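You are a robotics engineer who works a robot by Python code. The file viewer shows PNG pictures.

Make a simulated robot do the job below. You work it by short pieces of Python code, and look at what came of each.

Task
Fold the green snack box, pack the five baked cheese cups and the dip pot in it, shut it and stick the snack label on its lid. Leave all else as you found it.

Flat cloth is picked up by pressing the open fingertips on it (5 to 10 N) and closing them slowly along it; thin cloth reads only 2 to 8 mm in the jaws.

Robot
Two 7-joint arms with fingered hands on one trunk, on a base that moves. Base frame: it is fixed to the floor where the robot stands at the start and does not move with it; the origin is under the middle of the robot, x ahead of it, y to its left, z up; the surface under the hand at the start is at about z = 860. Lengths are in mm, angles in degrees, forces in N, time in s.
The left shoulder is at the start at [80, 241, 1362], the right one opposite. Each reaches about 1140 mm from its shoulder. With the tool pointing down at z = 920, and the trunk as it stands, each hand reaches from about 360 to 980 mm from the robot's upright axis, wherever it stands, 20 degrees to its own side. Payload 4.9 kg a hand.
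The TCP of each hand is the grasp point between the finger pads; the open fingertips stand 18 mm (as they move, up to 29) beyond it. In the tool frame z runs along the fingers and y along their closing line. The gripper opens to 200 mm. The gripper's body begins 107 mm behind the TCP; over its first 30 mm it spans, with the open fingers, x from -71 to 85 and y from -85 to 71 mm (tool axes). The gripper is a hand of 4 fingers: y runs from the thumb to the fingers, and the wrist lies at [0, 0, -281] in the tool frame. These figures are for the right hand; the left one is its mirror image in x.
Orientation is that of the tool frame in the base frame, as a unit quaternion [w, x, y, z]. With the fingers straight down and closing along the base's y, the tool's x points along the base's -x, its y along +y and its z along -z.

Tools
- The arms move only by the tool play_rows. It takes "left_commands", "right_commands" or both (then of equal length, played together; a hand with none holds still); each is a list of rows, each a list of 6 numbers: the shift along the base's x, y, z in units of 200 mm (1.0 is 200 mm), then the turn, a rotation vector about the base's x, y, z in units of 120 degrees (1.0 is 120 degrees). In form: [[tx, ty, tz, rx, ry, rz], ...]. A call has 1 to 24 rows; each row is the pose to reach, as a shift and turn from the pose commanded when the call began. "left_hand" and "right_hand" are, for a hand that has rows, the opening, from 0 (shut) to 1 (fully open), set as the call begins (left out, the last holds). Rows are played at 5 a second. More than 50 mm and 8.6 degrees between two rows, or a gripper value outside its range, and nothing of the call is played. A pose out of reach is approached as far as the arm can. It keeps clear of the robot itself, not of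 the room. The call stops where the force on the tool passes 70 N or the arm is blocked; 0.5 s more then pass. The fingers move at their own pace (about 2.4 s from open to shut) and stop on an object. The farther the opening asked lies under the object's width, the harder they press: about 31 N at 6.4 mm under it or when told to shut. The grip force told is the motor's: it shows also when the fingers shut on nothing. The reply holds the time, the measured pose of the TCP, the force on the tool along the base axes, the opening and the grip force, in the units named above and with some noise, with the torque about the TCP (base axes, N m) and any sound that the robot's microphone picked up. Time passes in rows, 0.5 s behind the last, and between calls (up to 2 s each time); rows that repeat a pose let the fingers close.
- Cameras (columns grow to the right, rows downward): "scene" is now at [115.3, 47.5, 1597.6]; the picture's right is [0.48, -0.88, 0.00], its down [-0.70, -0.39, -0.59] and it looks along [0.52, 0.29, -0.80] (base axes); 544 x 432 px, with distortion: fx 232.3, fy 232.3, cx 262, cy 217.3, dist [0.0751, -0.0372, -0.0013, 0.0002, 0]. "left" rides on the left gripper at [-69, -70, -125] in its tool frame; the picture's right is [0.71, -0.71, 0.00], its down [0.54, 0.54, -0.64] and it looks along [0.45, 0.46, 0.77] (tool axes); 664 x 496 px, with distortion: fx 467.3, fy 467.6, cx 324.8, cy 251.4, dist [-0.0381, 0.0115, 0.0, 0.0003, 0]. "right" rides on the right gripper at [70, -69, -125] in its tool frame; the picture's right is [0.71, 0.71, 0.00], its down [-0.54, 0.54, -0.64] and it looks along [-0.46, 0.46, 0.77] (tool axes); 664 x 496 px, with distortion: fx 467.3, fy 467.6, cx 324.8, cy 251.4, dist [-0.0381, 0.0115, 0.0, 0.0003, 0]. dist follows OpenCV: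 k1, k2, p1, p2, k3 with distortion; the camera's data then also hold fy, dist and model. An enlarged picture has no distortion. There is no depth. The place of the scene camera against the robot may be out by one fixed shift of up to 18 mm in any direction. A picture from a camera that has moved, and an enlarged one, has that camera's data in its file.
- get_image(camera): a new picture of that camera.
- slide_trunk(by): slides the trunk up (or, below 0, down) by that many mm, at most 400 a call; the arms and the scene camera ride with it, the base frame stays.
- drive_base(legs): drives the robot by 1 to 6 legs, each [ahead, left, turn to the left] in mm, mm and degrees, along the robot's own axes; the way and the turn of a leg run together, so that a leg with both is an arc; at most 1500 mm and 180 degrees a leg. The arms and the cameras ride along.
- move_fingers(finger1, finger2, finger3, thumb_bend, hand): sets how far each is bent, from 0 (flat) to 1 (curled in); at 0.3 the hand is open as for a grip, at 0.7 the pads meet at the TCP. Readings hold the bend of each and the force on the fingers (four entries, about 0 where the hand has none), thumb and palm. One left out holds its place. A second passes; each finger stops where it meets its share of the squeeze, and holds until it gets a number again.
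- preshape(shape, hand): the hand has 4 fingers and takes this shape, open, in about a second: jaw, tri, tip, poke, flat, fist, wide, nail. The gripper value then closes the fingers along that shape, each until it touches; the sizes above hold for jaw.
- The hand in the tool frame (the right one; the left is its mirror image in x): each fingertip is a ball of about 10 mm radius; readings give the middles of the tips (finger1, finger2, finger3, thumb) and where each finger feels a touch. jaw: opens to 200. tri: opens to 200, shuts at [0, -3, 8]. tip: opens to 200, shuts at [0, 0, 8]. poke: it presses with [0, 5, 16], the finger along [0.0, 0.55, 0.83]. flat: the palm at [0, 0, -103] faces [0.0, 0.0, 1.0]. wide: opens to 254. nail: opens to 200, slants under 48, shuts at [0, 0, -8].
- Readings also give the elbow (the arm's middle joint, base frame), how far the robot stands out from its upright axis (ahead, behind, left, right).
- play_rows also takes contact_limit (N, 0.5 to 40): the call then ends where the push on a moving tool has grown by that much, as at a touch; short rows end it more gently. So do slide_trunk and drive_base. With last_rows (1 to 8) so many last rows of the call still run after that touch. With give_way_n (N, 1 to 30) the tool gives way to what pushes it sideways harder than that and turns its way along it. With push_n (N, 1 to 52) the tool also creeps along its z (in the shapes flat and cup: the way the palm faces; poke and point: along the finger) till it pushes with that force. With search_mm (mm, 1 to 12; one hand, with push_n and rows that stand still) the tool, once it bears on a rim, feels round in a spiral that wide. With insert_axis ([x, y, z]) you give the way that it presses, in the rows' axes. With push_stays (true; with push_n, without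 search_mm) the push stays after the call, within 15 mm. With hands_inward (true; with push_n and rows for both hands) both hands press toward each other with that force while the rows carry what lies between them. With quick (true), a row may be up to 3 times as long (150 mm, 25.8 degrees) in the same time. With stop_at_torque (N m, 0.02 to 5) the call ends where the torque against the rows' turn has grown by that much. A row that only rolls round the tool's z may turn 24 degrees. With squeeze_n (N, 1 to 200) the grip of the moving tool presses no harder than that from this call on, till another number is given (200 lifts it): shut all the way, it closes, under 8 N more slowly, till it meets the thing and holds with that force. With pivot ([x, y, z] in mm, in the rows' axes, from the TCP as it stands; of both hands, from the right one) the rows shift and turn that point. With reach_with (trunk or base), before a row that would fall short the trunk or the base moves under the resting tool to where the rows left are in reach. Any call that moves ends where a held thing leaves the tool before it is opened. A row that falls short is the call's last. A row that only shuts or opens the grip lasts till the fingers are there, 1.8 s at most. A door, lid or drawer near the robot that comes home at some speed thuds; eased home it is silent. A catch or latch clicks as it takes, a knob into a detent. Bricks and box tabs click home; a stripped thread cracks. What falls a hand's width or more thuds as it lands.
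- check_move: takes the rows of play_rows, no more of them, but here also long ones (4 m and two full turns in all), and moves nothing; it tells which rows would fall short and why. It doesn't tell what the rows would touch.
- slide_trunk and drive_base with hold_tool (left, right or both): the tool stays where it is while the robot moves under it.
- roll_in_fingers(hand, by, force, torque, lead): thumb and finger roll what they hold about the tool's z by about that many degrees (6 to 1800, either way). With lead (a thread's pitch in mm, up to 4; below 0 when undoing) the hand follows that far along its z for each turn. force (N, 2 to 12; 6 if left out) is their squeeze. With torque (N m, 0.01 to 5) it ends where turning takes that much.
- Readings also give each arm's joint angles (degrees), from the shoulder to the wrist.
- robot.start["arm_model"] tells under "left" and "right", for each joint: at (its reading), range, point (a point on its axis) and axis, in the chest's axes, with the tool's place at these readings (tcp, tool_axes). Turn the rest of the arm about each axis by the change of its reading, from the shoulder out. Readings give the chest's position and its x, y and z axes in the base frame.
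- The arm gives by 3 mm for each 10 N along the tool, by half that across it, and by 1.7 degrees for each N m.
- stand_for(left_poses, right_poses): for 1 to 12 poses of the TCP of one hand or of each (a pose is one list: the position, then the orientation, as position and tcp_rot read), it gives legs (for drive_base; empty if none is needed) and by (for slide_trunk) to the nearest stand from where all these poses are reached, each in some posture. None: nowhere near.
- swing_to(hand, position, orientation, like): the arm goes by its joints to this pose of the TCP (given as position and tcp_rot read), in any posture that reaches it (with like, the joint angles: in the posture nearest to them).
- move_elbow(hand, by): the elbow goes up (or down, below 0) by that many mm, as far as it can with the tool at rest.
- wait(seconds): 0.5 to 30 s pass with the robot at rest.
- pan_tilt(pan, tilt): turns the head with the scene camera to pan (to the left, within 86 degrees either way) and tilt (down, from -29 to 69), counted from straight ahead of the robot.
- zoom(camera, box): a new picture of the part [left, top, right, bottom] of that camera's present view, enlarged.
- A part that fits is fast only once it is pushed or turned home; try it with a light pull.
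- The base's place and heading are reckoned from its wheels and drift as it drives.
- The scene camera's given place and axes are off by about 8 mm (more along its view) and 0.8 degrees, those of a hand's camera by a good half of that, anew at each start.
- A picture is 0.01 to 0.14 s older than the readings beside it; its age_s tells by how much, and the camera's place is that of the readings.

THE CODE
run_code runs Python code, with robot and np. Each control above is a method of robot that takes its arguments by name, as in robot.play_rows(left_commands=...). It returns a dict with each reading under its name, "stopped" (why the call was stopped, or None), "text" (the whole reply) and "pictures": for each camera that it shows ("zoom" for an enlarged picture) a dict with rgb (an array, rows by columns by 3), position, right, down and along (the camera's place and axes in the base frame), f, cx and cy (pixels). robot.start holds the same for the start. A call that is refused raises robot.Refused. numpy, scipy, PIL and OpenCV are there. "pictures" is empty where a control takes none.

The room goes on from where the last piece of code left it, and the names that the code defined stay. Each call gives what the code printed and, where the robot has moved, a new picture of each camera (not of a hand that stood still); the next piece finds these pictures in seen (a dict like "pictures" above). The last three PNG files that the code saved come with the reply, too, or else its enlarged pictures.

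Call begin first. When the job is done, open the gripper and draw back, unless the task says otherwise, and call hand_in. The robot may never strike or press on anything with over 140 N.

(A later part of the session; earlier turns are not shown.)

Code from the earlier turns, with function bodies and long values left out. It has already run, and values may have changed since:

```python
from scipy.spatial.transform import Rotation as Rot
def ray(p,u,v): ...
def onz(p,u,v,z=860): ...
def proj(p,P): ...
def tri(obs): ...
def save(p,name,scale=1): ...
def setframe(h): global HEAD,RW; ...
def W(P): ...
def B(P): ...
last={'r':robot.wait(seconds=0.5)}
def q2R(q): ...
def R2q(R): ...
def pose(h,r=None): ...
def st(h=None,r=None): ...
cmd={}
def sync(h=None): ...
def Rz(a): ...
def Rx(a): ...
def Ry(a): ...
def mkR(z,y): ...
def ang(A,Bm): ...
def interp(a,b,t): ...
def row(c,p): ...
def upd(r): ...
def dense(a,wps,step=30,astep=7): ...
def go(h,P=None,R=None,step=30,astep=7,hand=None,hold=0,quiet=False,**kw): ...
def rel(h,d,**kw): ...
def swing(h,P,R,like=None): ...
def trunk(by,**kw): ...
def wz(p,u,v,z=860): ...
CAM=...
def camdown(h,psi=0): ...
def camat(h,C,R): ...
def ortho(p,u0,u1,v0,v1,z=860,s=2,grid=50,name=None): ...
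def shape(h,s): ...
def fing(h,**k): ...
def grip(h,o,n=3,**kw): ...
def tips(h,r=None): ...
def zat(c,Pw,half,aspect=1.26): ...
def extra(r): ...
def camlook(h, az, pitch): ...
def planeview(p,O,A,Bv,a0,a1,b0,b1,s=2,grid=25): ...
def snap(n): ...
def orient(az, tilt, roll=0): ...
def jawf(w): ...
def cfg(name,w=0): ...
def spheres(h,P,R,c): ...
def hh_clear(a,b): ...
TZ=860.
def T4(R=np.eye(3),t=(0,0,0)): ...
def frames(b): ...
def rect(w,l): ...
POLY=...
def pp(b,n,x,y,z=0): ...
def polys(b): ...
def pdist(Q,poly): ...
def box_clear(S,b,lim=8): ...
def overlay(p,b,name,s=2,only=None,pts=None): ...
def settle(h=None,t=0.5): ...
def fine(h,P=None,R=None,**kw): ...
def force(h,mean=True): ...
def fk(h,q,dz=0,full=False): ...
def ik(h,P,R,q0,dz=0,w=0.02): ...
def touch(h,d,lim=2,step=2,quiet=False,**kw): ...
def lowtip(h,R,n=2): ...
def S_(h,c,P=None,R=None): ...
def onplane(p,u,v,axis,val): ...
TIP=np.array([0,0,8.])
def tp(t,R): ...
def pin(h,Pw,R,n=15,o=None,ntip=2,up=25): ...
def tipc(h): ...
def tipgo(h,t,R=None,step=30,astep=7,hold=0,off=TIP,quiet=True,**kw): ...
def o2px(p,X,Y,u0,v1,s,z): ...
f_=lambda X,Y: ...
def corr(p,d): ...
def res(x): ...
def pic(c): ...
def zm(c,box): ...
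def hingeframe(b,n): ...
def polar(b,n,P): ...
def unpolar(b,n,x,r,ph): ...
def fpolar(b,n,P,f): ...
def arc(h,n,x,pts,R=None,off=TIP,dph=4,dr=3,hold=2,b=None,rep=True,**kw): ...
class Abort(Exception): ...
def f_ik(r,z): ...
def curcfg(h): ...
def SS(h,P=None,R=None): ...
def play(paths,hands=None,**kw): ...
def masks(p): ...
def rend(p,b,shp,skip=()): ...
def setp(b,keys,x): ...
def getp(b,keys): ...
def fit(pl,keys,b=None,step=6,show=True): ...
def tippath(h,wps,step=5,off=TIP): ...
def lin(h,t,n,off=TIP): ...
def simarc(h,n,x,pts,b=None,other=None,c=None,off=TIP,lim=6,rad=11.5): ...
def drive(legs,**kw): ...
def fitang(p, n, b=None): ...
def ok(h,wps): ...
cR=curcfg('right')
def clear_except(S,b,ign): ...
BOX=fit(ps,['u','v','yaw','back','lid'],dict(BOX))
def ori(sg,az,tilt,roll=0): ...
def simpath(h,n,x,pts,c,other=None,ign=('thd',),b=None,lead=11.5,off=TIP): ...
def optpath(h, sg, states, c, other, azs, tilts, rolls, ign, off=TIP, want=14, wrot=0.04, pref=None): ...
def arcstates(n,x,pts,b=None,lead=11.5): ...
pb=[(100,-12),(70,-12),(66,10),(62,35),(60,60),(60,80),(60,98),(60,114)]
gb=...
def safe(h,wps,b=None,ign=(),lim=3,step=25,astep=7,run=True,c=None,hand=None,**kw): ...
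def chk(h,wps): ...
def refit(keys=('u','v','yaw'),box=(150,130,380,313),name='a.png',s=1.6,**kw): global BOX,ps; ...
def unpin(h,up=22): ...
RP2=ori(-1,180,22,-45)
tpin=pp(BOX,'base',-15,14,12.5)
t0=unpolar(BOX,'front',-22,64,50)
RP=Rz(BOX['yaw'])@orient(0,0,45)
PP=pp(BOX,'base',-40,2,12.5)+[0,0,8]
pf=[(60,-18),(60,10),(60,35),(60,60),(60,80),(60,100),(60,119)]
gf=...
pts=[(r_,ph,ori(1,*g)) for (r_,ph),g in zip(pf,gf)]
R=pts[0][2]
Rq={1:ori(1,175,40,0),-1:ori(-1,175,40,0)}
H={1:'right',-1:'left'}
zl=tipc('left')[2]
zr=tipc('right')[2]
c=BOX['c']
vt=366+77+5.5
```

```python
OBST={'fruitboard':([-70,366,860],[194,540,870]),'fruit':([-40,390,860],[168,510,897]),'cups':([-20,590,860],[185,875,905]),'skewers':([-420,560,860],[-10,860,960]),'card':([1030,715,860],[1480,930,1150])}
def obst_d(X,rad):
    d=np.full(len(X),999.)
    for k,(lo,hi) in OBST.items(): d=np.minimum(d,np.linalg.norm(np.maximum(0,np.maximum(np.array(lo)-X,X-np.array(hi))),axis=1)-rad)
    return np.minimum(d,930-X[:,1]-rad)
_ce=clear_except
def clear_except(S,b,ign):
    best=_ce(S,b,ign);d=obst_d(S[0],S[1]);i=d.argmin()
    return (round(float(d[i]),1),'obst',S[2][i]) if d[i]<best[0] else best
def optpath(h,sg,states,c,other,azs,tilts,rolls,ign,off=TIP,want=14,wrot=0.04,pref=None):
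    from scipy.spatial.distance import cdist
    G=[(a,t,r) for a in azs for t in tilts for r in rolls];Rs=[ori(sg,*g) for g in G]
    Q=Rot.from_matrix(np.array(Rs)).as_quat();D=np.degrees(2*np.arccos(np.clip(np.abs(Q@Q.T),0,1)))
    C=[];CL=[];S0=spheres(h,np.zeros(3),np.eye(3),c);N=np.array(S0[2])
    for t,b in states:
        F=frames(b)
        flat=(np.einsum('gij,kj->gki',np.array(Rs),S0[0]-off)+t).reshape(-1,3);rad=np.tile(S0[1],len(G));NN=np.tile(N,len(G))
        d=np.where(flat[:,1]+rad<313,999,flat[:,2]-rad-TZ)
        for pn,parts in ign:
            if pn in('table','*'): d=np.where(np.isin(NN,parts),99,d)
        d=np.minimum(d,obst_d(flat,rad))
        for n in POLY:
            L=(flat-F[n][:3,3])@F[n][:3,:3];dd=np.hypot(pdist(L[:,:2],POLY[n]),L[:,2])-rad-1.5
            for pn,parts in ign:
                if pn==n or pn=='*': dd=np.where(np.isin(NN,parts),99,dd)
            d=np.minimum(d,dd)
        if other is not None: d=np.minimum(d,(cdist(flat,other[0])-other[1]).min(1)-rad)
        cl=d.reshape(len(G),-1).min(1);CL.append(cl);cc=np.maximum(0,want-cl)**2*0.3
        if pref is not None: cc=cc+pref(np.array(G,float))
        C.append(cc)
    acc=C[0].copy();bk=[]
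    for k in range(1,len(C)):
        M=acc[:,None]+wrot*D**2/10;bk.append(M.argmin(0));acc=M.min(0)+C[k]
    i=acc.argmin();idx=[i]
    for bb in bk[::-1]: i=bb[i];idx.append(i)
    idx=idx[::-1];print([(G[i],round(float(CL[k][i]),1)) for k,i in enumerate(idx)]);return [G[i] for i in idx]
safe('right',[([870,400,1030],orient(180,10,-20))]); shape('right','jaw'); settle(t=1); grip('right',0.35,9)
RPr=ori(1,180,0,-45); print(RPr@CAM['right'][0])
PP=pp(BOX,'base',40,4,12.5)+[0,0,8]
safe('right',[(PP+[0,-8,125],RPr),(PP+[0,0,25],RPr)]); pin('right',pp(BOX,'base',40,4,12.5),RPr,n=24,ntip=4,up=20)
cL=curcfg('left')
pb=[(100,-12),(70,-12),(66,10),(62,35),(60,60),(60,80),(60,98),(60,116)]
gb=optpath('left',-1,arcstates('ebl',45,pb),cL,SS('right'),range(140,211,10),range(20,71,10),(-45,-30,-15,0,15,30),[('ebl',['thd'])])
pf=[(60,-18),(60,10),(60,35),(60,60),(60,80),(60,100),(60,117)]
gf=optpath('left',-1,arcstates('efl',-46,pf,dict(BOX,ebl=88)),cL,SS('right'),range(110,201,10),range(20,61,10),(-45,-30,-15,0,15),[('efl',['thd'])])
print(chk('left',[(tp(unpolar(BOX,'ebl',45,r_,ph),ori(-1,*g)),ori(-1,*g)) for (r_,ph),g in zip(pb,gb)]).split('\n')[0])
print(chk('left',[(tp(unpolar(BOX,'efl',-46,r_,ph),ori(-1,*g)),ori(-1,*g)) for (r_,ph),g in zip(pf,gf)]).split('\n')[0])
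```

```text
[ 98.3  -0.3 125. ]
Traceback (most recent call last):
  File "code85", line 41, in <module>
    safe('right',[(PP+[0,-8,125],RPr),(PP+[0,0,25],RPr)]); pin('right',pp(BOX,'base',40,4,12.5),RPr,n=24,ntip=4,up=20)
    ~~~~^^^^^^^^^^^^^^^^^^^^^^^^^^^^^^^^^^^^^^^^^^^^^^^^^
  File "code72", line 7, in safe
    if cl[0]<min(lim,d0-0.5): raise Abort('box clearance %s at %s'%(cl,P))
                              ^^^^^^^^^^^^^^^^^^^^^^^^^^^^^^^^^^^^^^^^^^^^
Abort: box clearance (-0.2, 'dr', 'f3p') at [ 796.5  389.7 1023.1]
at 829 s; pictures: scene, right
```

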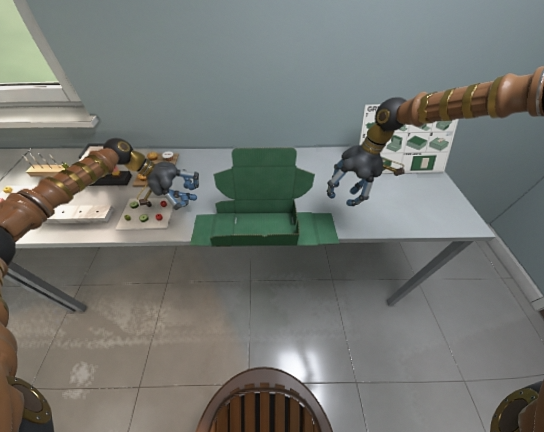

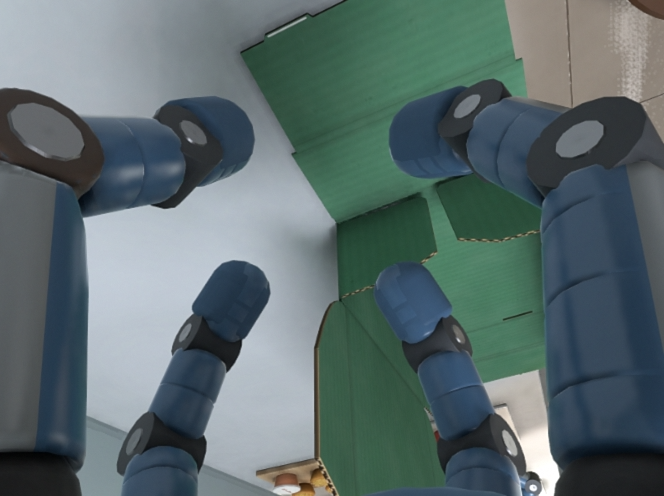

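```python
safe('right',[([850,350,1020],RPr),(PP+[0,-15,125],RPr),(PP+[0,0,60],RPr),(PP+[0,0,25],RPr)]); pin('right',pp(BOX,'base',40,4,12.5),RPr,n=24,ntip=4,up=20)
cL=curcfg('left')
pb=[(100,-12),(70,-12),(66,10),(62,35),(60,60),(60,80),(60,98),(60,116)]
gb=optpath('left',-1,arcstates('ebl',45,pb),cL,SS('right'),range(140,211,10),range(20,71,10),(-45,-30,-15,0,15,30),[('ebl',['thd'])])
pf=[(60,-18),(60,10),(60,35),(60,60),(60,80),(60,100),(60,117)]
gf=optpath('left',-1,arcstates('efl',-46,pf,dict(BOX,ebl=88)),cL,SS('right'),range(110,201,10),range(20,61,10),(-45,-30,-15,0,15),[('efl',['thd'])])
print(chk('left',[(tp(unpolar(BOX,'ebl',45,r_,ph),ori(-1,*g)),ori(-1,*g)) for (r_,ph),g in zip(pb,gb)]).split('\n')[0])
print(chk('left',[(tp(unpolar(BOX,'efl',-46,r_,ph),ori(-1,*g)),ori(-1,*g)) for (r_,ph),g in zip(pf,gf)]).split('\n')[0])
```

```text
>> stopped in row 5 (right hand): the force on the tool changed by as much as was asked; the commanded pose now lies on the row's line, as far along as the tool got
pinned [[656.6, 405.0, 873.5], [593.2, 403.8, 873.7], [655.3, 342.0, 874.5], [593.5, 341.5, 874.8]] [ 0.7 -1.1 21.7]
[((190, 40, -30), 30.8), ((190, 40, -30), 14.1), ((190, 40, -15), 13.3), ((190, 40, 0), 17.4), ((180, 40, 0), 19.0), ((170, 40, 0), 14.3), ((170, 40, 15), 14.4), ((160, 40, 15), 13.9)]
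[((130, 40, -45), 15.1), ((130, 40, -45), 14.5), ((140, 30, -45), 15.1), ((150, 30, -45), 15.0), ((160, 30, -45), 15.2), ((170, 20, -45), 15.4), ((180, 20, -45), 13.7)]
every row is in reach (of 10 rows)
every row is in reach (of 10 rows)
at 839 s; pictures: scene, right
```

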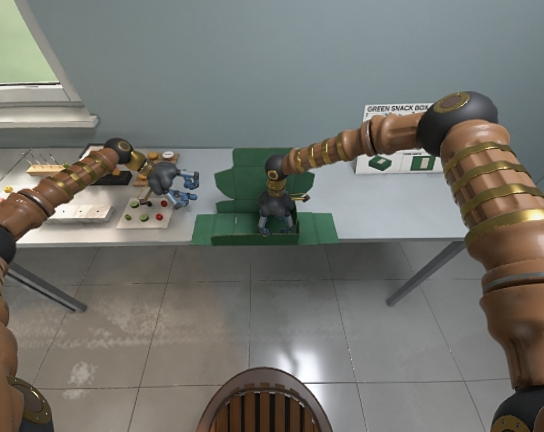

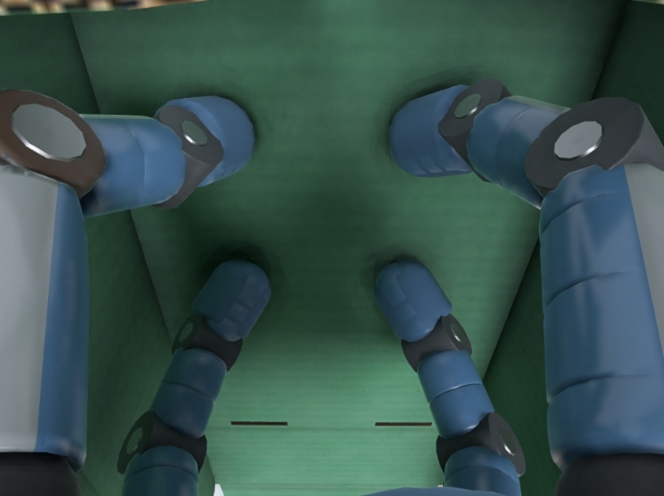

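```python
pts=[(r_,ph,ori(-1,*g)) for (r_,ph),g in zip(pb,gb)];R=pts[0][2]
sync('left'); safe('left',[(tp(unpolar(BOX,'ebl',45,110,-13),R),R)]); fine('left',quiet=True)
for sl_ in (pts[:3],pts[3:5],pts[5:]): arc('left','ebl',45,sl_,hold=2)
arc('left','ebl',45,pts[6:3:-1],hold=1)
BOX['ebl']=88
pts=[(r_,ph,ori(-1,*g)) for (r_,ph),g in zip(pf,gf)];R=pts[0][2]
safe('left',[(cmd['left'][0]+[-90,0,25],None),(tp(pp(BOX,'base',-265,-60,70),R),R),(tp(unpolar(BOX,'efl',-46,110,-20),R),R),(tp(unpolar(BOX,'efl',-46,60,-22),R),R)]); fine('left',quiet=True)
for sl_ in (pts[:2],pts[2:3],pts[3:5],pts[5:]): arc('left','efl',-46,sl_,hold=2)
arc('left','efl',-46,pts[5:2:-1],hold=2)
refit(('u','v','yaw','back'),box=(190,160,340,280),efl=88,s=1.8)
```

```text
pol [44.3 65.7  9.4] f(x,r,t) [-0.2  0.3 -0.4] other [ 0.8 -1.  23.4] 
pol [44.5 58.6 60.5] f(x,r,t) [-0.2  0.1 -0.8] other [ 0.3 -0.  22.4] 
pol [ 44.3  58.9 117.4] f(x,r,t) [ 0.8  0.3 -1. ] other [ 0.2 -0.5 24. ] 
pol [45.1 58.3 61.3] f(x,r,t) [ 0.6 -0.1 -0.5] other [ 2.3 -1.9 24. ] 
pol [-44.7  58.1  10.8] f(x,r,t) [ 0.3  0.1 -0.7] other [ 0.1 -0.2 23.8] 
pol [-43.6  60.8  36.1] f(x,r,t) [-0.4 -0.2 -0.9] other [ 0.   1.2 22.8] 
pol [-45.9  58.8  78.2] f(x,r,t) [ 0.4  0.2 -0.8] other [ 0.9 -3.3 22.5] 
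pol [-45.9  59.9 116.5] f(x,r,t) [ 0.  -0.2 -0.8] other [ 1.4 -4.1 25. ] 
pol [-45.3  60.5  61.3] f(x,r,t) [-0.1  0.1 -0.4] other [ 0.2 -2.9 24.3] 
fit {'u': 585.1, 'v': 368.6, 'yaw': 0.2, 'back': 85.1}
at 879 s; pictures: scene, left, a.png
```

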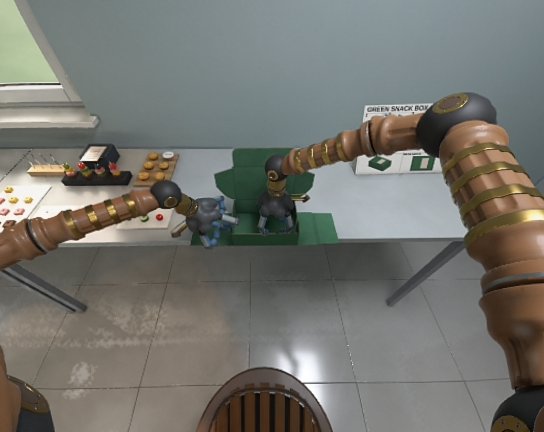

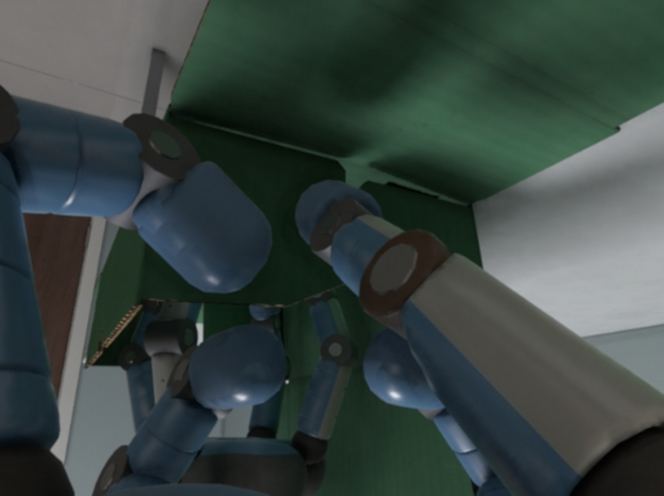

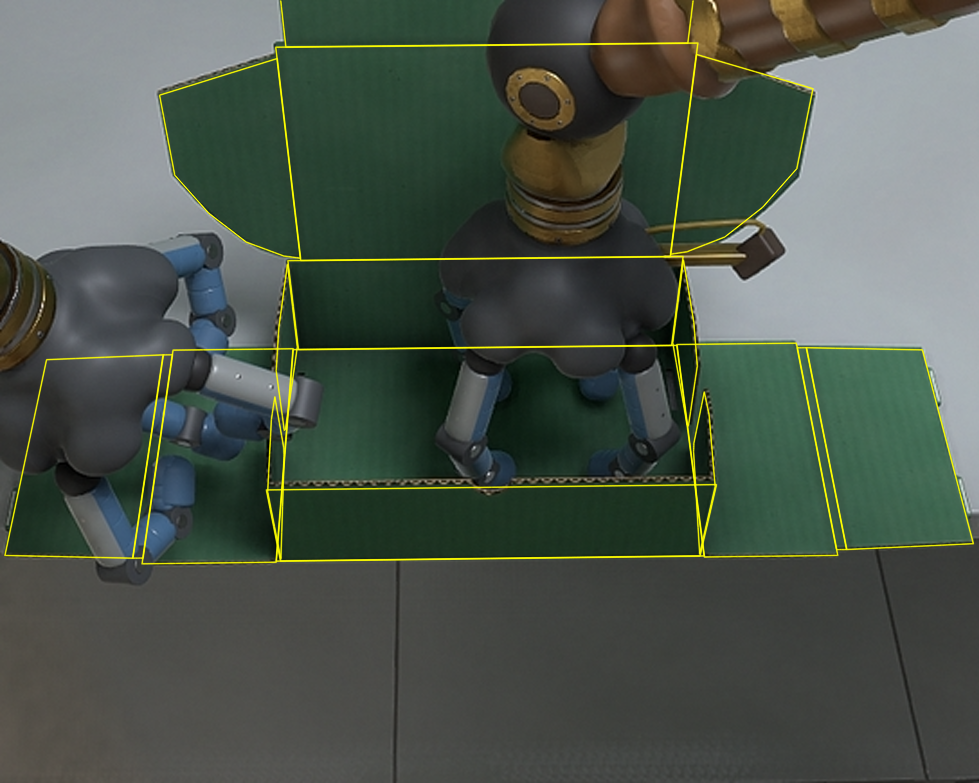

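```python
BOX['front']=89
Rs=ori(-1,92,66,0)
pS=[(62,-14),(62,0),(62,20),(62,40),(62,60),(62,72),(62,80)]
for t,b in arcstates('sl',-72,pS):
    S=SS('left',tp(t,Rs),Rs); print(t,clear_except(S,b,[('sl',['thd']),('table',['thd'])]),hh_clear(S,SS('right')))
t0=unpolar(BOX,'sl',-110,62,-15)
wp=[(cmd['left'][0]+[-50,-10,45],None),(tp([350,250,960],ori(-1,115,50,0)),ori(-1,115,50,0)),(tp(t0+[0,-10,50],Rs),Rs),(tp(t0,Rs),Rs)]
ok('left',[(w[0],w[1] if w[1] is not None else cmd['left'][1]) for w in wp]+[(tp(t,Rs),Rs) for t,b in arcstates('sl',-72,pS)])
safe('left',wp); fine('left',quiet=True)
tipgo('left',unpolar(BOX,'sl',-73,62,-15),step=4,contact_limit=2,quiet=False)
```

```text
[398.8 295.9 846.5] (10.2, 'sl', 'thm') (np.float64(111.9), 'f1p', 'f2p')
[396.9 295.9 861.5] (7.5, 'sl', 'thm') (np.float64(107.2), 'f1p', 'f2p')
[400.6 295.9 882.7] (7.4, 'sl', 'thm') (np.float64(98.9), 'f1p', 'f2p')
[411.4 295.9 901.4] (6.9, 'sl', 'thm') (np.float64(89.6), 'f1p', 'f2p')
[427.9 296.  915.2] (0.9, 'il', 'f2m') (np.float64(79.5), 'f1m', 'f2p')
[439.7 296.1 920.5] (-3.6, 'il', 'f2m') (np.float64(72.5), 'f1m', 'f2p')
[448.1 296.1 922.6] (0.9, 'efl', 'thd') (np.float64(67.4), 'f1m', 'f2p')
[403.  294.3 845.9] [0.2 0.6 0.1]
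at 889 s; pictures: scene, left
```

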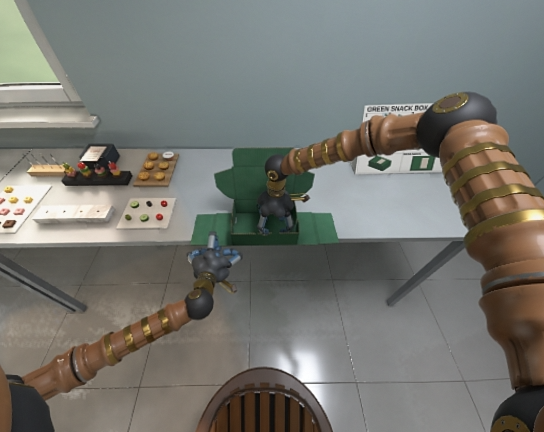

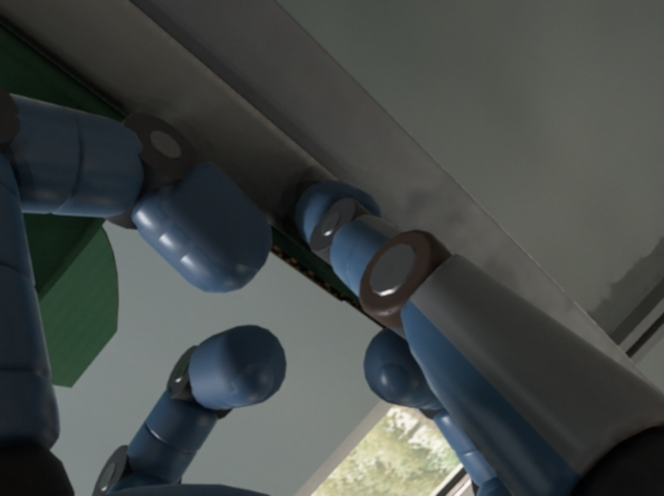

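```python
settle(); sync('left')
R78=ori(-1,92,78,0)
ok('left',[(tp(unpolar(BOX,'sl',-72,62,40),R78),R78),(tp(unpolar(BOX,'sl',-72,62,80),R78),R78)])
for r_,ph,R in ((62,-5,Rs),(62,10,Rs),(62,25,Rs),(62,42,R78),(62,58,R78),(62,68,R78)):
    arc('left','sl',-72,[(r_,ph,R)],hold=2)
refit((),box=(190,160,340,280),sl=80,s=1.8)
```

```text
pol [-71.   63.7  -4.1] f(x,r,t) [ 0.1 -0.2 -0.8] other [ 0.4 -0.9 24.7] 
pol [-71.1  64.7   6.3] f(x,r,t) [-0.6 -0.7 -1.8] other [-0.2 -1.2 24.9] 
pol [-71.7  63.6  23.4] f(x,r,t) [-0.4 -0.8 -2.3] other [ 0.8 -0.3 24.8] 
pol [-71.5  64.4  40.3] f(x,r,t) [ 0.5 -0.4 -2.2] other [ 0.3 -0.6 24.6] 
pol [-72.1  62.2  57. ] f(x,r,t) [ 0.3 -0.6 -2.4] other [ 0.7 -0.8 24.6] 
pol [-72.   61.7  67.1] f(x,r,t) [ 0.1 -1.1 -2.3] other [ 0.3 -1.2 25.1] 
fit {}
at 899 s; pictures: scene, left, a.png
```

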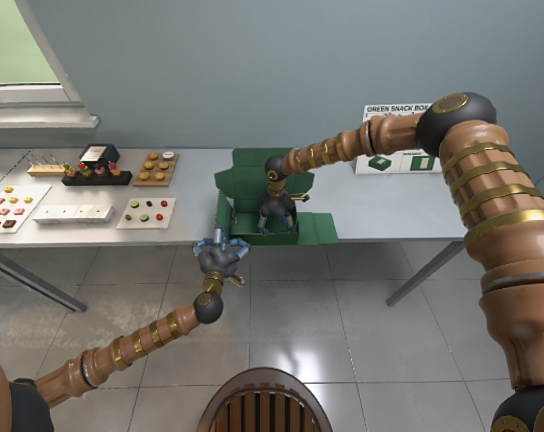

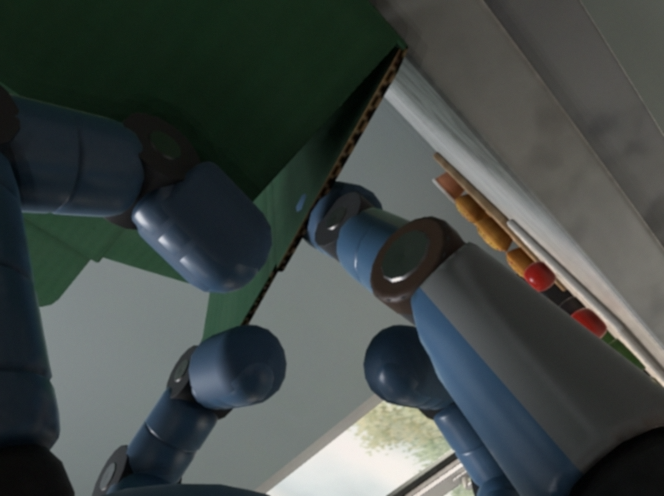

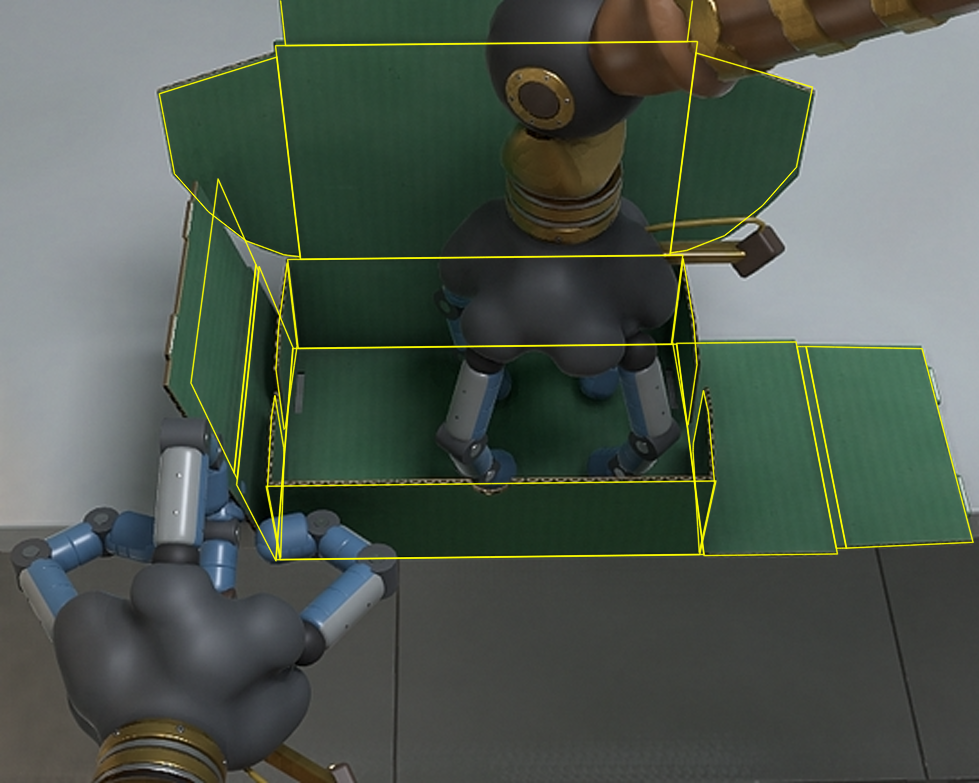

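```python
for ph in (75,79,82): arc('left','sl',-72,[(62,ph)],hold=2,dph=2)
save(zm('scene',(190,170,290,250)),'b.png',1.5)
arc('left','sl',-72,[(62,35)],hold=2)
rel('left',[-10,-45,0],step=10,quiet=True)
refit(('u','v','yaw','back','sl'),box=(180,160,340,287),sl=55,s=1.8)
```

```text
pol [-71.7  62.9  73.9] f(x,r,t) [-0.2 -0.7 -2.4] other [ 0.2 -1.1 24.2] 
pol [-72.5  63.2  77.6] f(x,r,t) [ 0.1  0.2 -1.9] other [ 0.4 -1.4 24.3] 
pol [-73.7  60.2  79.8] f(x,r,t) [-0.6  0.5 -1.6] other [ 0.4 -1.  25.1] 
pol [-73.   61.2  34.7] f(x,r,t) [ 0.2 -0.1 -0.2] other [ 0.3 -1.2 24.8] 
fit {'u': 585.1, 'v': 368.6, 'yaw': 0.0, 'back': 85.1, 'sl': 58.0}
at 907 s; pictures: scene, left, b.png, a.png
```

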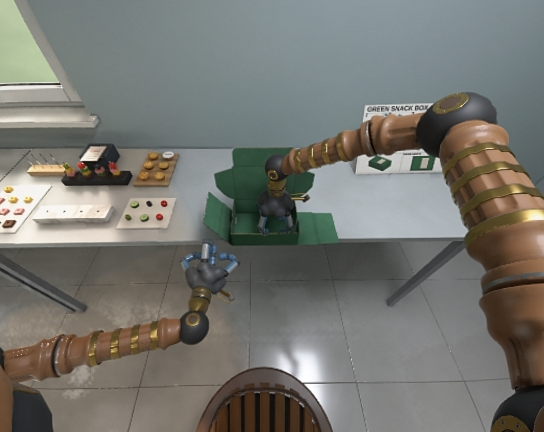

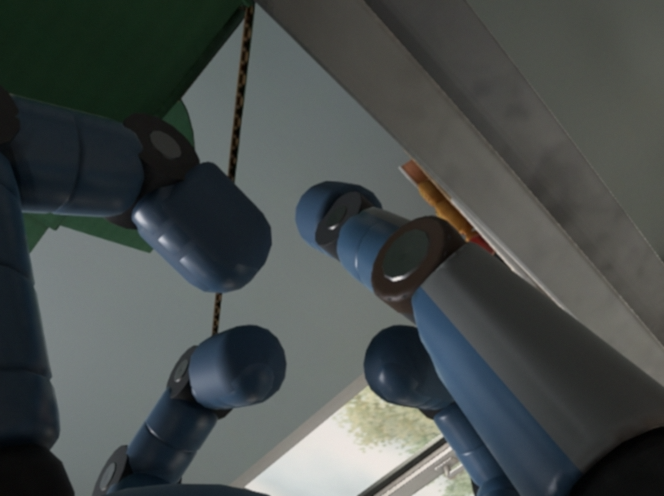

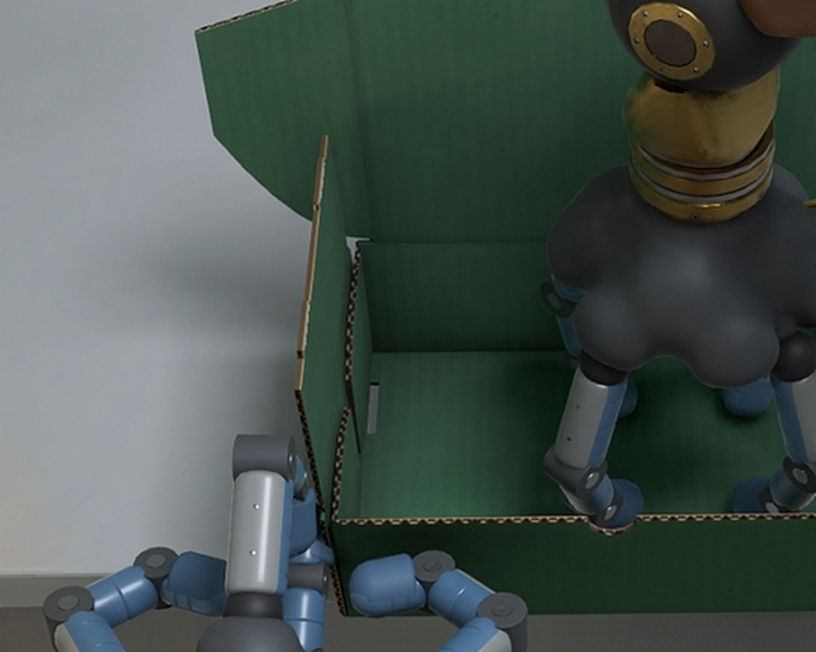

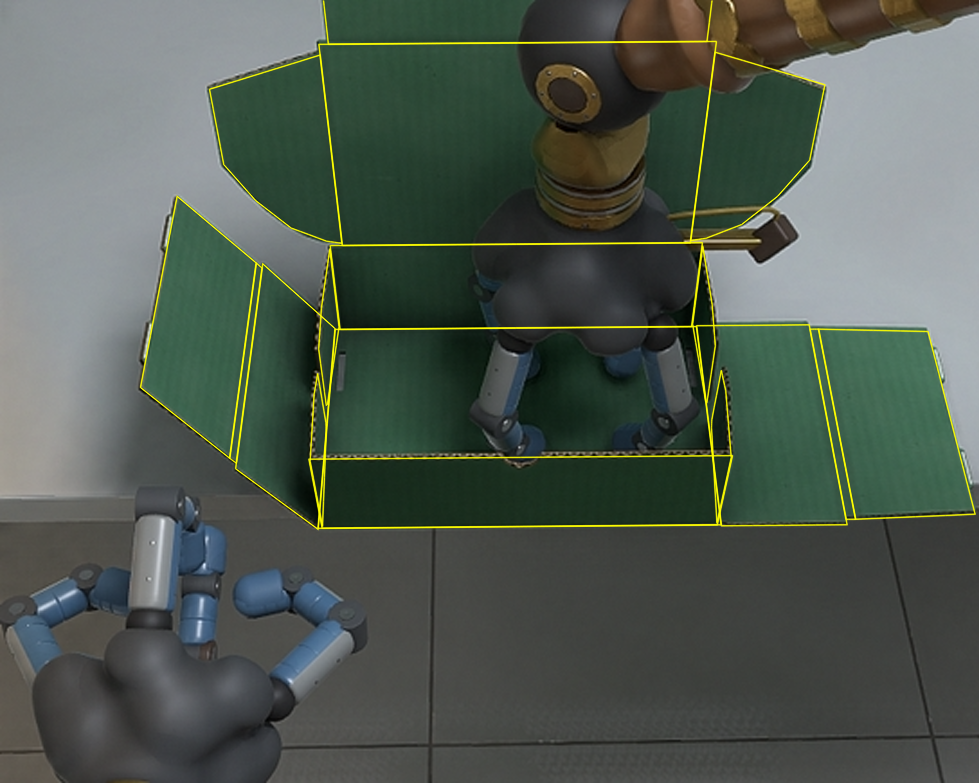

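```python
def rollstate(sg,wall,rel_,rho,zo=None,tilt=None,gap=None,y=0,extra=0):
    s='r' if sg>0 else 'l';b=dict(BOX,**{'s'+s:wall,'a'+s:min(rel_/2,90),'i'+s:rel_-min(rel_/2,90)})
    F=frames(b)['base'];loc=lambda P:(P-F[:3,3])@F[:3,:3]
    I=loc(pp(b,'i'+s,0,rho,-11.5-extra));I=np.array([I[0]*sg,I[2]])
    if zo is not None:
        O=loc(pp(b,'s'+s,0,zo,-11.5));O=np.array([O[0]*sg,O[2]])
        gap=np.linalg.norm(I-O);tilt=np.degrees(np.arctan2(I[1]-O[1],O[0]-I[0]))
    else: O=I+gap*np.array([np.cos(np.radians(tilt)),-np.sin(np.radians(tilt))])
    m=(I+O)/2;t=pp(b,'base',m[0]*sg,y,m[1]);w=2*(gap/np.sqrt(2)-10);R=ori(sg,180,tilt,-45)
    return dict(b=b,t=t,R=R,w=w,tilt=tilt,I=I,O=O,P=tp(t,R))
def rollplan(sg,w0=58,y=0):
    return [rollstate(sg,w0,0,48,tilt=60,gap=82,extra=18,y=y),rollstate(sg,w0,0,48,tilt=60,gap=82,y=y),rollstate(sg,75,12,48,tilt=60,gap=82,y=y),rollstate(sg,90,25,48,tilt=60,gap=82,y=y),
      rollstate(sg,90,45,48,56,y=y),rollstate(sg,90,68,48,52,y=y),rollstate(sg,90,90,48,48,y=y),rollstate(sg,90,112,48,46,y=y),rollstate(sg,90,135,48,44,y=y),rollstate(sg,90,158,46,42,y=y),rollstate(sg,90,180,44,38,y=y)]
def showplan(sg,pl):
    h=H[sg];s='r' if sg>0 else 'l';SO=SS(H[-sg])
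    for q in pl:
        S=spheres(h,q['P'],q['R'],cfg('jaw',q['w']))
        print(round(q['b']['s'+s]),round(q['b']['a'+s]+q['b']['i'+s]),'I',q['I'],'O',q['O'],'w',round(q['w']),'tilt',round(q['tilt']),clear_except(S,q['b'],[(n+s,['f1d','f2d','f3d','thd']) for n in 'sia']+[('ef'+s,['f1d','f2d','f3d','thd']),('eb'+s,['f1d','f2d','f3d','thd'])]),hh_clear(S,SO),box_clear(SO,q['b'],10).get('i'+s))
BOX['sl']=58
pl=rollplan(-1); showplan(-1,pl)
```

```text
58 0 I [222.   97.2] O [263.   26.1] w 96 tilt 60 (-1.8, 'obst', 'cam') (np.float64(187.8), 'f3d', 'f3p') None
58 0 I [206.7 106.7] O [247.7  35.7] w 96 tilt 60 (4.2, 'obst', 'cam') (np.float64(172.5), 'f3d', 'palm') None
75 12 I [161.9 129.6] O [202.9  58.6] w 96 tilt 60 (16.8, 'il', 'f2m') (np.float64(124.9), 'f3d', 'palm') None
90 25 I [115.3 133.2] O [156.3  62.2] w 96 tilt 60 (20.9, 'dl', 'f3p') (np.float64(79.1), 'f3d', 'palm') None
90 45 I [ 98.4 126.6] O [138.  56.] w 95 tilt 61 (21.0, 'dl', 'f3p') (np.float64(64.0), 'f3d', 'palm') None
90 68 I [ 82.9 112.6] O [138.  52.] w 96 tilt 48 (20.3, 'lid', 'f3p') (np.float64(54.4), 'f3d', 'palm') None
90 90 I [74.3 94.7] O [138.  48.] w 92 tilt 36 (18.3, 'sl', 'f1m') (np.float64(42.9), 'f2d', 'f2p') None
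90 112 I [72.7 75. ] O [138.  46.] w 81 tilt 24 (14.3, 'sl', 'thm') (np.float64(38.9), 'f2d', 'f2p') None
90 135 I [78.9 55.5] O [138.  44.] w 65 tilt 11 (9.6, 'sl', 'f1m') (np.float64(42.2), 'f3m', 'f3p') None
90 158 I [92.7 41.8] O [138.  42.] w 44 tilt 0 (5.3, 'sl', 'f1m') (np.float64(23.2), 'palm', 'palm') None
90 180 I [109.  35.] O [138.  38.] w 21 tilt -6 (3.4, 'sl', 'f1m') (np.float64(14.9), 'palm', 'palm') None
at 907 s; pictures: none, as the robot has not moved
```

```python
def rollplan(sg,w0=58,y=0):
    return [rollstate(sg,w0,0,56,tilt=47,gap=81,extra=16,y=y),rollstate(sg,w0,0,56,tilt=47,gap=81,y=y),rollstate(sg,75,12,52,tilt=54,gap=81,y=y),rollstate(sg,90,25,48,tilt=60,gap=81,y=y),
      rollstate(sg,90,45,48,56,y=y),rollstate(sg,90,68,48,52,y=y),rollstate(sg,90,90,48,48,y=y),rollstate(sg,90,112,48,46,y=y),rollstate(sg,90,135,48,44,y=y),rollstate(sg,90,158,46,42,y=y),rollstate(sg,90,180,44,40,y=y)]
pl=rollplan(-1); showplan(-1,pl[:3])
Rm=ori(-1,130,55,-20)
safe('left',[(tp([300,230,1000],Rm),Rm)]); shape('left','jaw'); settle(t=1); grip('left',0.475,8,squeeze_n=20)
q=pl[0]; safe('left',[(q['P']+[-25,-110,70],q['R']),(q['P']+[-25,0,40],q['R']),(q['P'],q['R'])]); fine('left',quiet=True)
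ok('left',[(q['P'],q['R']) for q in pl])
def rollstep(sg,q,setw=False,step=4,**kw):
    h=H[sg]; r=tipgo(h,q['t'],q['R'],step=step,astep=2.5,hold=3,**kw) if not setw else play({h:[(p-r_@TIP,r_) for p,r_ in dense((tipc(h),cmd[h][1]),[(q['t'],q['R'])],step,2.5)]+[(q['P'],q['R'])]*3},{h:q['w']/200},**kw)
    F=frames(BOX)['base'];T=(tips(h)-F[:3,3])@F[:3,:3]
    print('w',last['r'][h+'_grip_width'],'F',force(h),'ff',last['r'][h+'_finger forces'],'tips',T.round().tolist(),'pin',force(H[-sg]))
for q in pl[1:7]: rollstep(-1,q)
save(zm('scene',(185,150,315,253)),'a.png',1.7)
```

```text
58 0 I [224.5 105. ] O [279.8  45.8] w 95 tilt 47 (16.4, 'il', 'f2m') (np.float64(190.1), 'f3d', 'palm') None
58 0 I [211.  113.5] O [266.2  54.2] w 95 tilt 47 (1.0, 'il', 'f2m') (np.float64(175.3), 'f3d', 'palm') None
75 12 I [162.1 133.6] O [209.7  68. ] w 95 tilt 54 (14.7, 'il', 'f2m') (np.float64(124.6), 'f3d', 'palm') None
w 93.9 F [-0.2  0.2 -0.2] ff [0.0, 0.1, 0.0, 0.0, 0.1, 0.1] tips [[-267.0, -40.0, 54.0], [-211.0, -41.0, 114.0], [-211.0, 40.0, 113.0], [-266.0, 40.0, 54.0]] pin [ 0.9 -1.  24.9]
w 94.3 F [-0.4  0.3  0.2] ff [0.1, 0.0, 0.4, 0.0, 0.0, 0.0] tips [[-210.0, -40.0, 68.0], [-162.0, -40.0, 135.0], [-161.0, 41.0, 133.0], [-208.0, 40.0, 68.0]] pin [ 0.7 -0.9 22.8]
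w 94.7 F [-1.9  0.5  0.1] ff [0.0, 0.0, 1.8, 0.0, 0.0, 0.1] tips [[-156.0, -41.0, 63.0], [-115.0, -41.0, 134.0], [-115.0, 40.0, 133.0], [-155.0, 39.0, 63.0]] pin [ 0.4 -0.8 23.4]
w 94.7 F [-3.5 -0.2  2.1] ff [1.7, 1.6, 1.0, 0.0, 0.0, 0.1] tips [[-140.0, -40.0, 57.0], [-99.0, -41.0, 128.0], [-99.0, 41.0, 128.0], [-138.0, 40.0, 57.0]] pin [ 0.5 -0.6 23.5]
w 94.6 F [-2.2 -0.3  2.2] ff [0.8, 0.0, 2.0, 0.0, 0.1, 0.0] tips [[-139.0, -40.0, 54.0], [-83.0, -41.0, 114.0], [-84.0, 40.0, 113.0], [-137.0, 40.0, 53.0]] pin [ 0.8 -0.8 24.3]
w 95.1 F [-0.3  0.2  1.9] ff [0.1, 1.0, 1.0, 0.0, 0.0, 0.1] tips [[-139.0, -39.0, 48.0], [-72.0, -39.0, 97.0], [-73.0, 42.0, 96.0], [-138.0, 41.0, 47.0]] pin [ 0.8 -1.2 24. ]
at 936 s; pictures: scene, left, a.png
```

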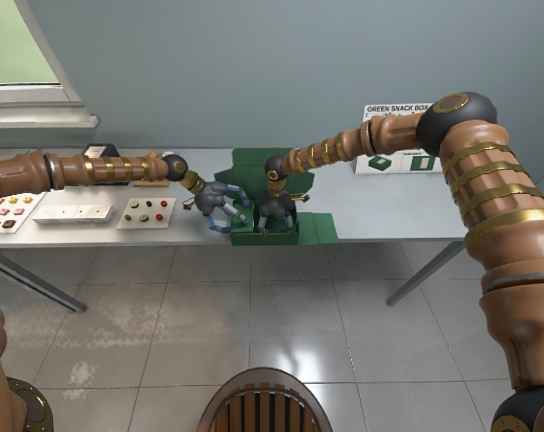

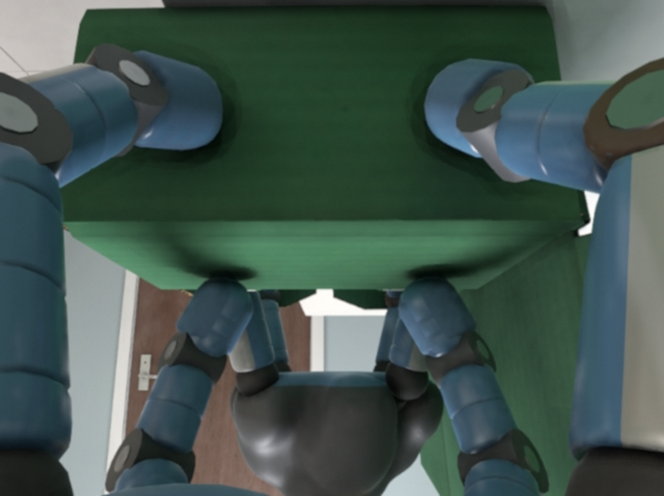

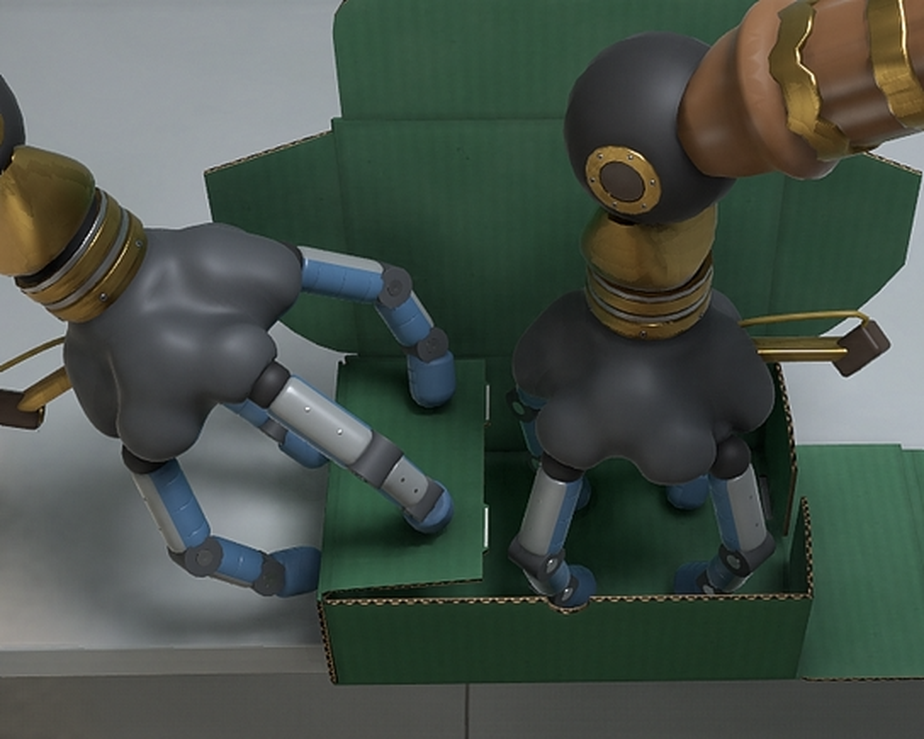

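```python
for rel_,rho,zo in ((105,48,47),(120,48,46),(135,48,44),(150,47,43)):
    rollstep(-1,rollstate(-1,90,rel_,rho,zo),setw=True)
save(zm('scene',(205,170,295,241)),'a.png',1.7); save(pic('right'),'b.png',1.3)
```

```text
w 83.1 F [-2.6 -0.6  2.5] ff [0.4, 0.8, 0.8, 0.0, 0.3, 0.0] tips [[-136.0, -35.0, 48.0], [-72.0, -36.0, 82.0], [-71.0, 36.0, 83.0], [-135.0, 35.0, 49.0]] pin [-0.2 -0.7 23.4]
w 73.4 F [-1.5  0.1  2.4] ff [0.0, 1.3, 0.1, 0.0, 0.4, 0.0] tips [[-136.0, -31.0, 49.0], [-75.0, -31.0, 70.0], [-74.0, 32.0, 70.0], [-136.0, 33.0, 50.0]] pin [ 0.5 -1.4 23.9]
w 69.0 F [-0.4 -1.   2.4] ff [1.0, 1.7, 1.1, 0.0, 0.5, 0.0] tips [[-136.0, -27.0, 48.0], [-80.0, -28.0, 59.0], [-81.0, 29.0, 61.0], [-137.0, 29.0, 49.0]] pin [ 0.  -0.5 23.3]
  >> stopped in row 5 (left hand): the held thing left the tool; the commanded pose is now the measured one
left P [476.7 368.3 917.7] z [0.1, -0.0, -1.0] y [0.7, -0.71, 0.07] F [1.6 0.4 1.9] w 68.9 g 4.8 J [27.0, 102.2, -127.2, 95.2, -75.0, 47.8, 104.5] elb [ 176.2  173.5 1445.5]
right P [623.2 373.  881.7] z [-0.0, -0.0, -1.0] y [-0.7, -0.71, 0.0] F [ 0.3 -0.3 23.1] w 70.7 g 0.0 J [15.2, 96.2, -126.0, 86.1, -79.8, 54.7, 108.5] elb [ 913.   177.9 1400. ]
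STOPPED stopped in row 5 (left hand): the held thing left the tool; the commanded pose is now the measured one
Traceback (most recent call last):
  File "code93", line 3, in <module>
    rollstep(-1,rollstate(-1,90,rel_,rho,zo),setw=True)
    ~~~~~~~~^^^^^^^^^^^^^^^^^^^^^^^^^^^^^^^^^^^^^^^^^^^
  File "code92", line 11, in rollstep
    h=H[sg]; r=tipgo(h,q['t'],q['R'],step=step,astep=2.5,hold=3,**kw) if not setw else play({h:[(p-r_@TIP,r_) for p,r_ in dense((tipc(h),cmd[h][1]),[(q['t'],q['R'])],step,2.5)]+[(q['P'],q['R'])]*3},{h:q['w']/200},**kw)
                                                                                       ~~~~^^^^^^^^^^^^^^^^^^^^^^^^^^^^^^^^^^^^^^^^^^^^^^^^^^^^^^^^^^^^^^^^^^^^^^^^^^^^^^^^^^^^^^^^^^^^^^^^^^^^^^^^^^^^^^^^^^^^^^^^^^^^^^^
  File "code44", line 23, in play
    return _play2(paths,hands,**kw)
  File "code43", line 7, in play
    st(); raise Abort(str(r['stopped']))
          ^^^^^^^^^^^^^^^^^^^^^^^^^^^^^^
Abort: stopped in row 5 (left hand): the held thing left the tool; the commanded pose is now the measured one
at 943 s; pictures: scene, left
```

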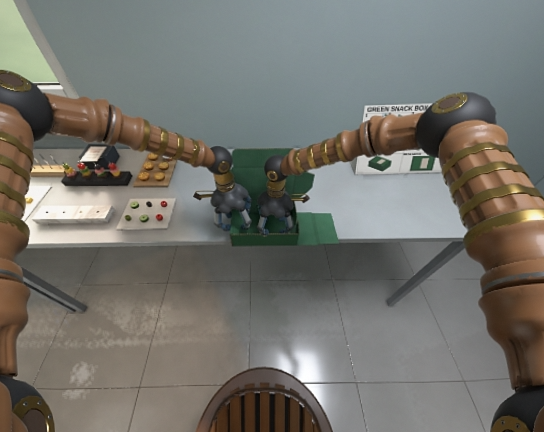

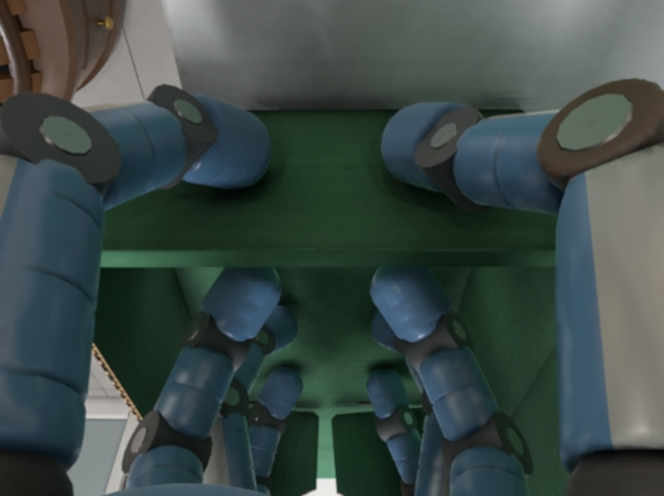

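```python
def tolerant(f,*a,**k):
    for i in range(5):
        try: return f(*a,**k)
        except Abort as e:
            if 'held thing left' not in str(e): raise
tolerant(rollstep,-1,rollstate(-1,90,152,47,43),setw=True)
tolerant(rollstep,-1,rollstate(-1,90,166,46,42),setw=True)
save(zm('scene',(205,170,295,241)),'a.png',1.7); save(pic('right'),'b.png',1.3)
```

```text
w 69.0 F [1.9 0.  2.1] ff [0.1, 1.6, 0.7, 0.0, 0.0, 0.0] tips [[-142.0, -26.0, 46.0], [-86.0, -28.0, 46.0], [-86.0, 28.0, 47.0], [-143.0, 28.0, 46.0]] pin [-0.9 -0.7 23.5]
w 68.6 F [ 1.5 -0.   1.6] ff [0.0, 1.5, 0.7, 0.0, 0.1, 0.1] tips [[-145.0, -26.0, 46.0], [-91.0, -28.0, 41.0], [-90.0, 28.0, 39.0], [-147.0, 28.0, 45.0]] pin [-1.  -0.5 24.5]
at 949 s; pictures: scene, left, a.png, b.png
```

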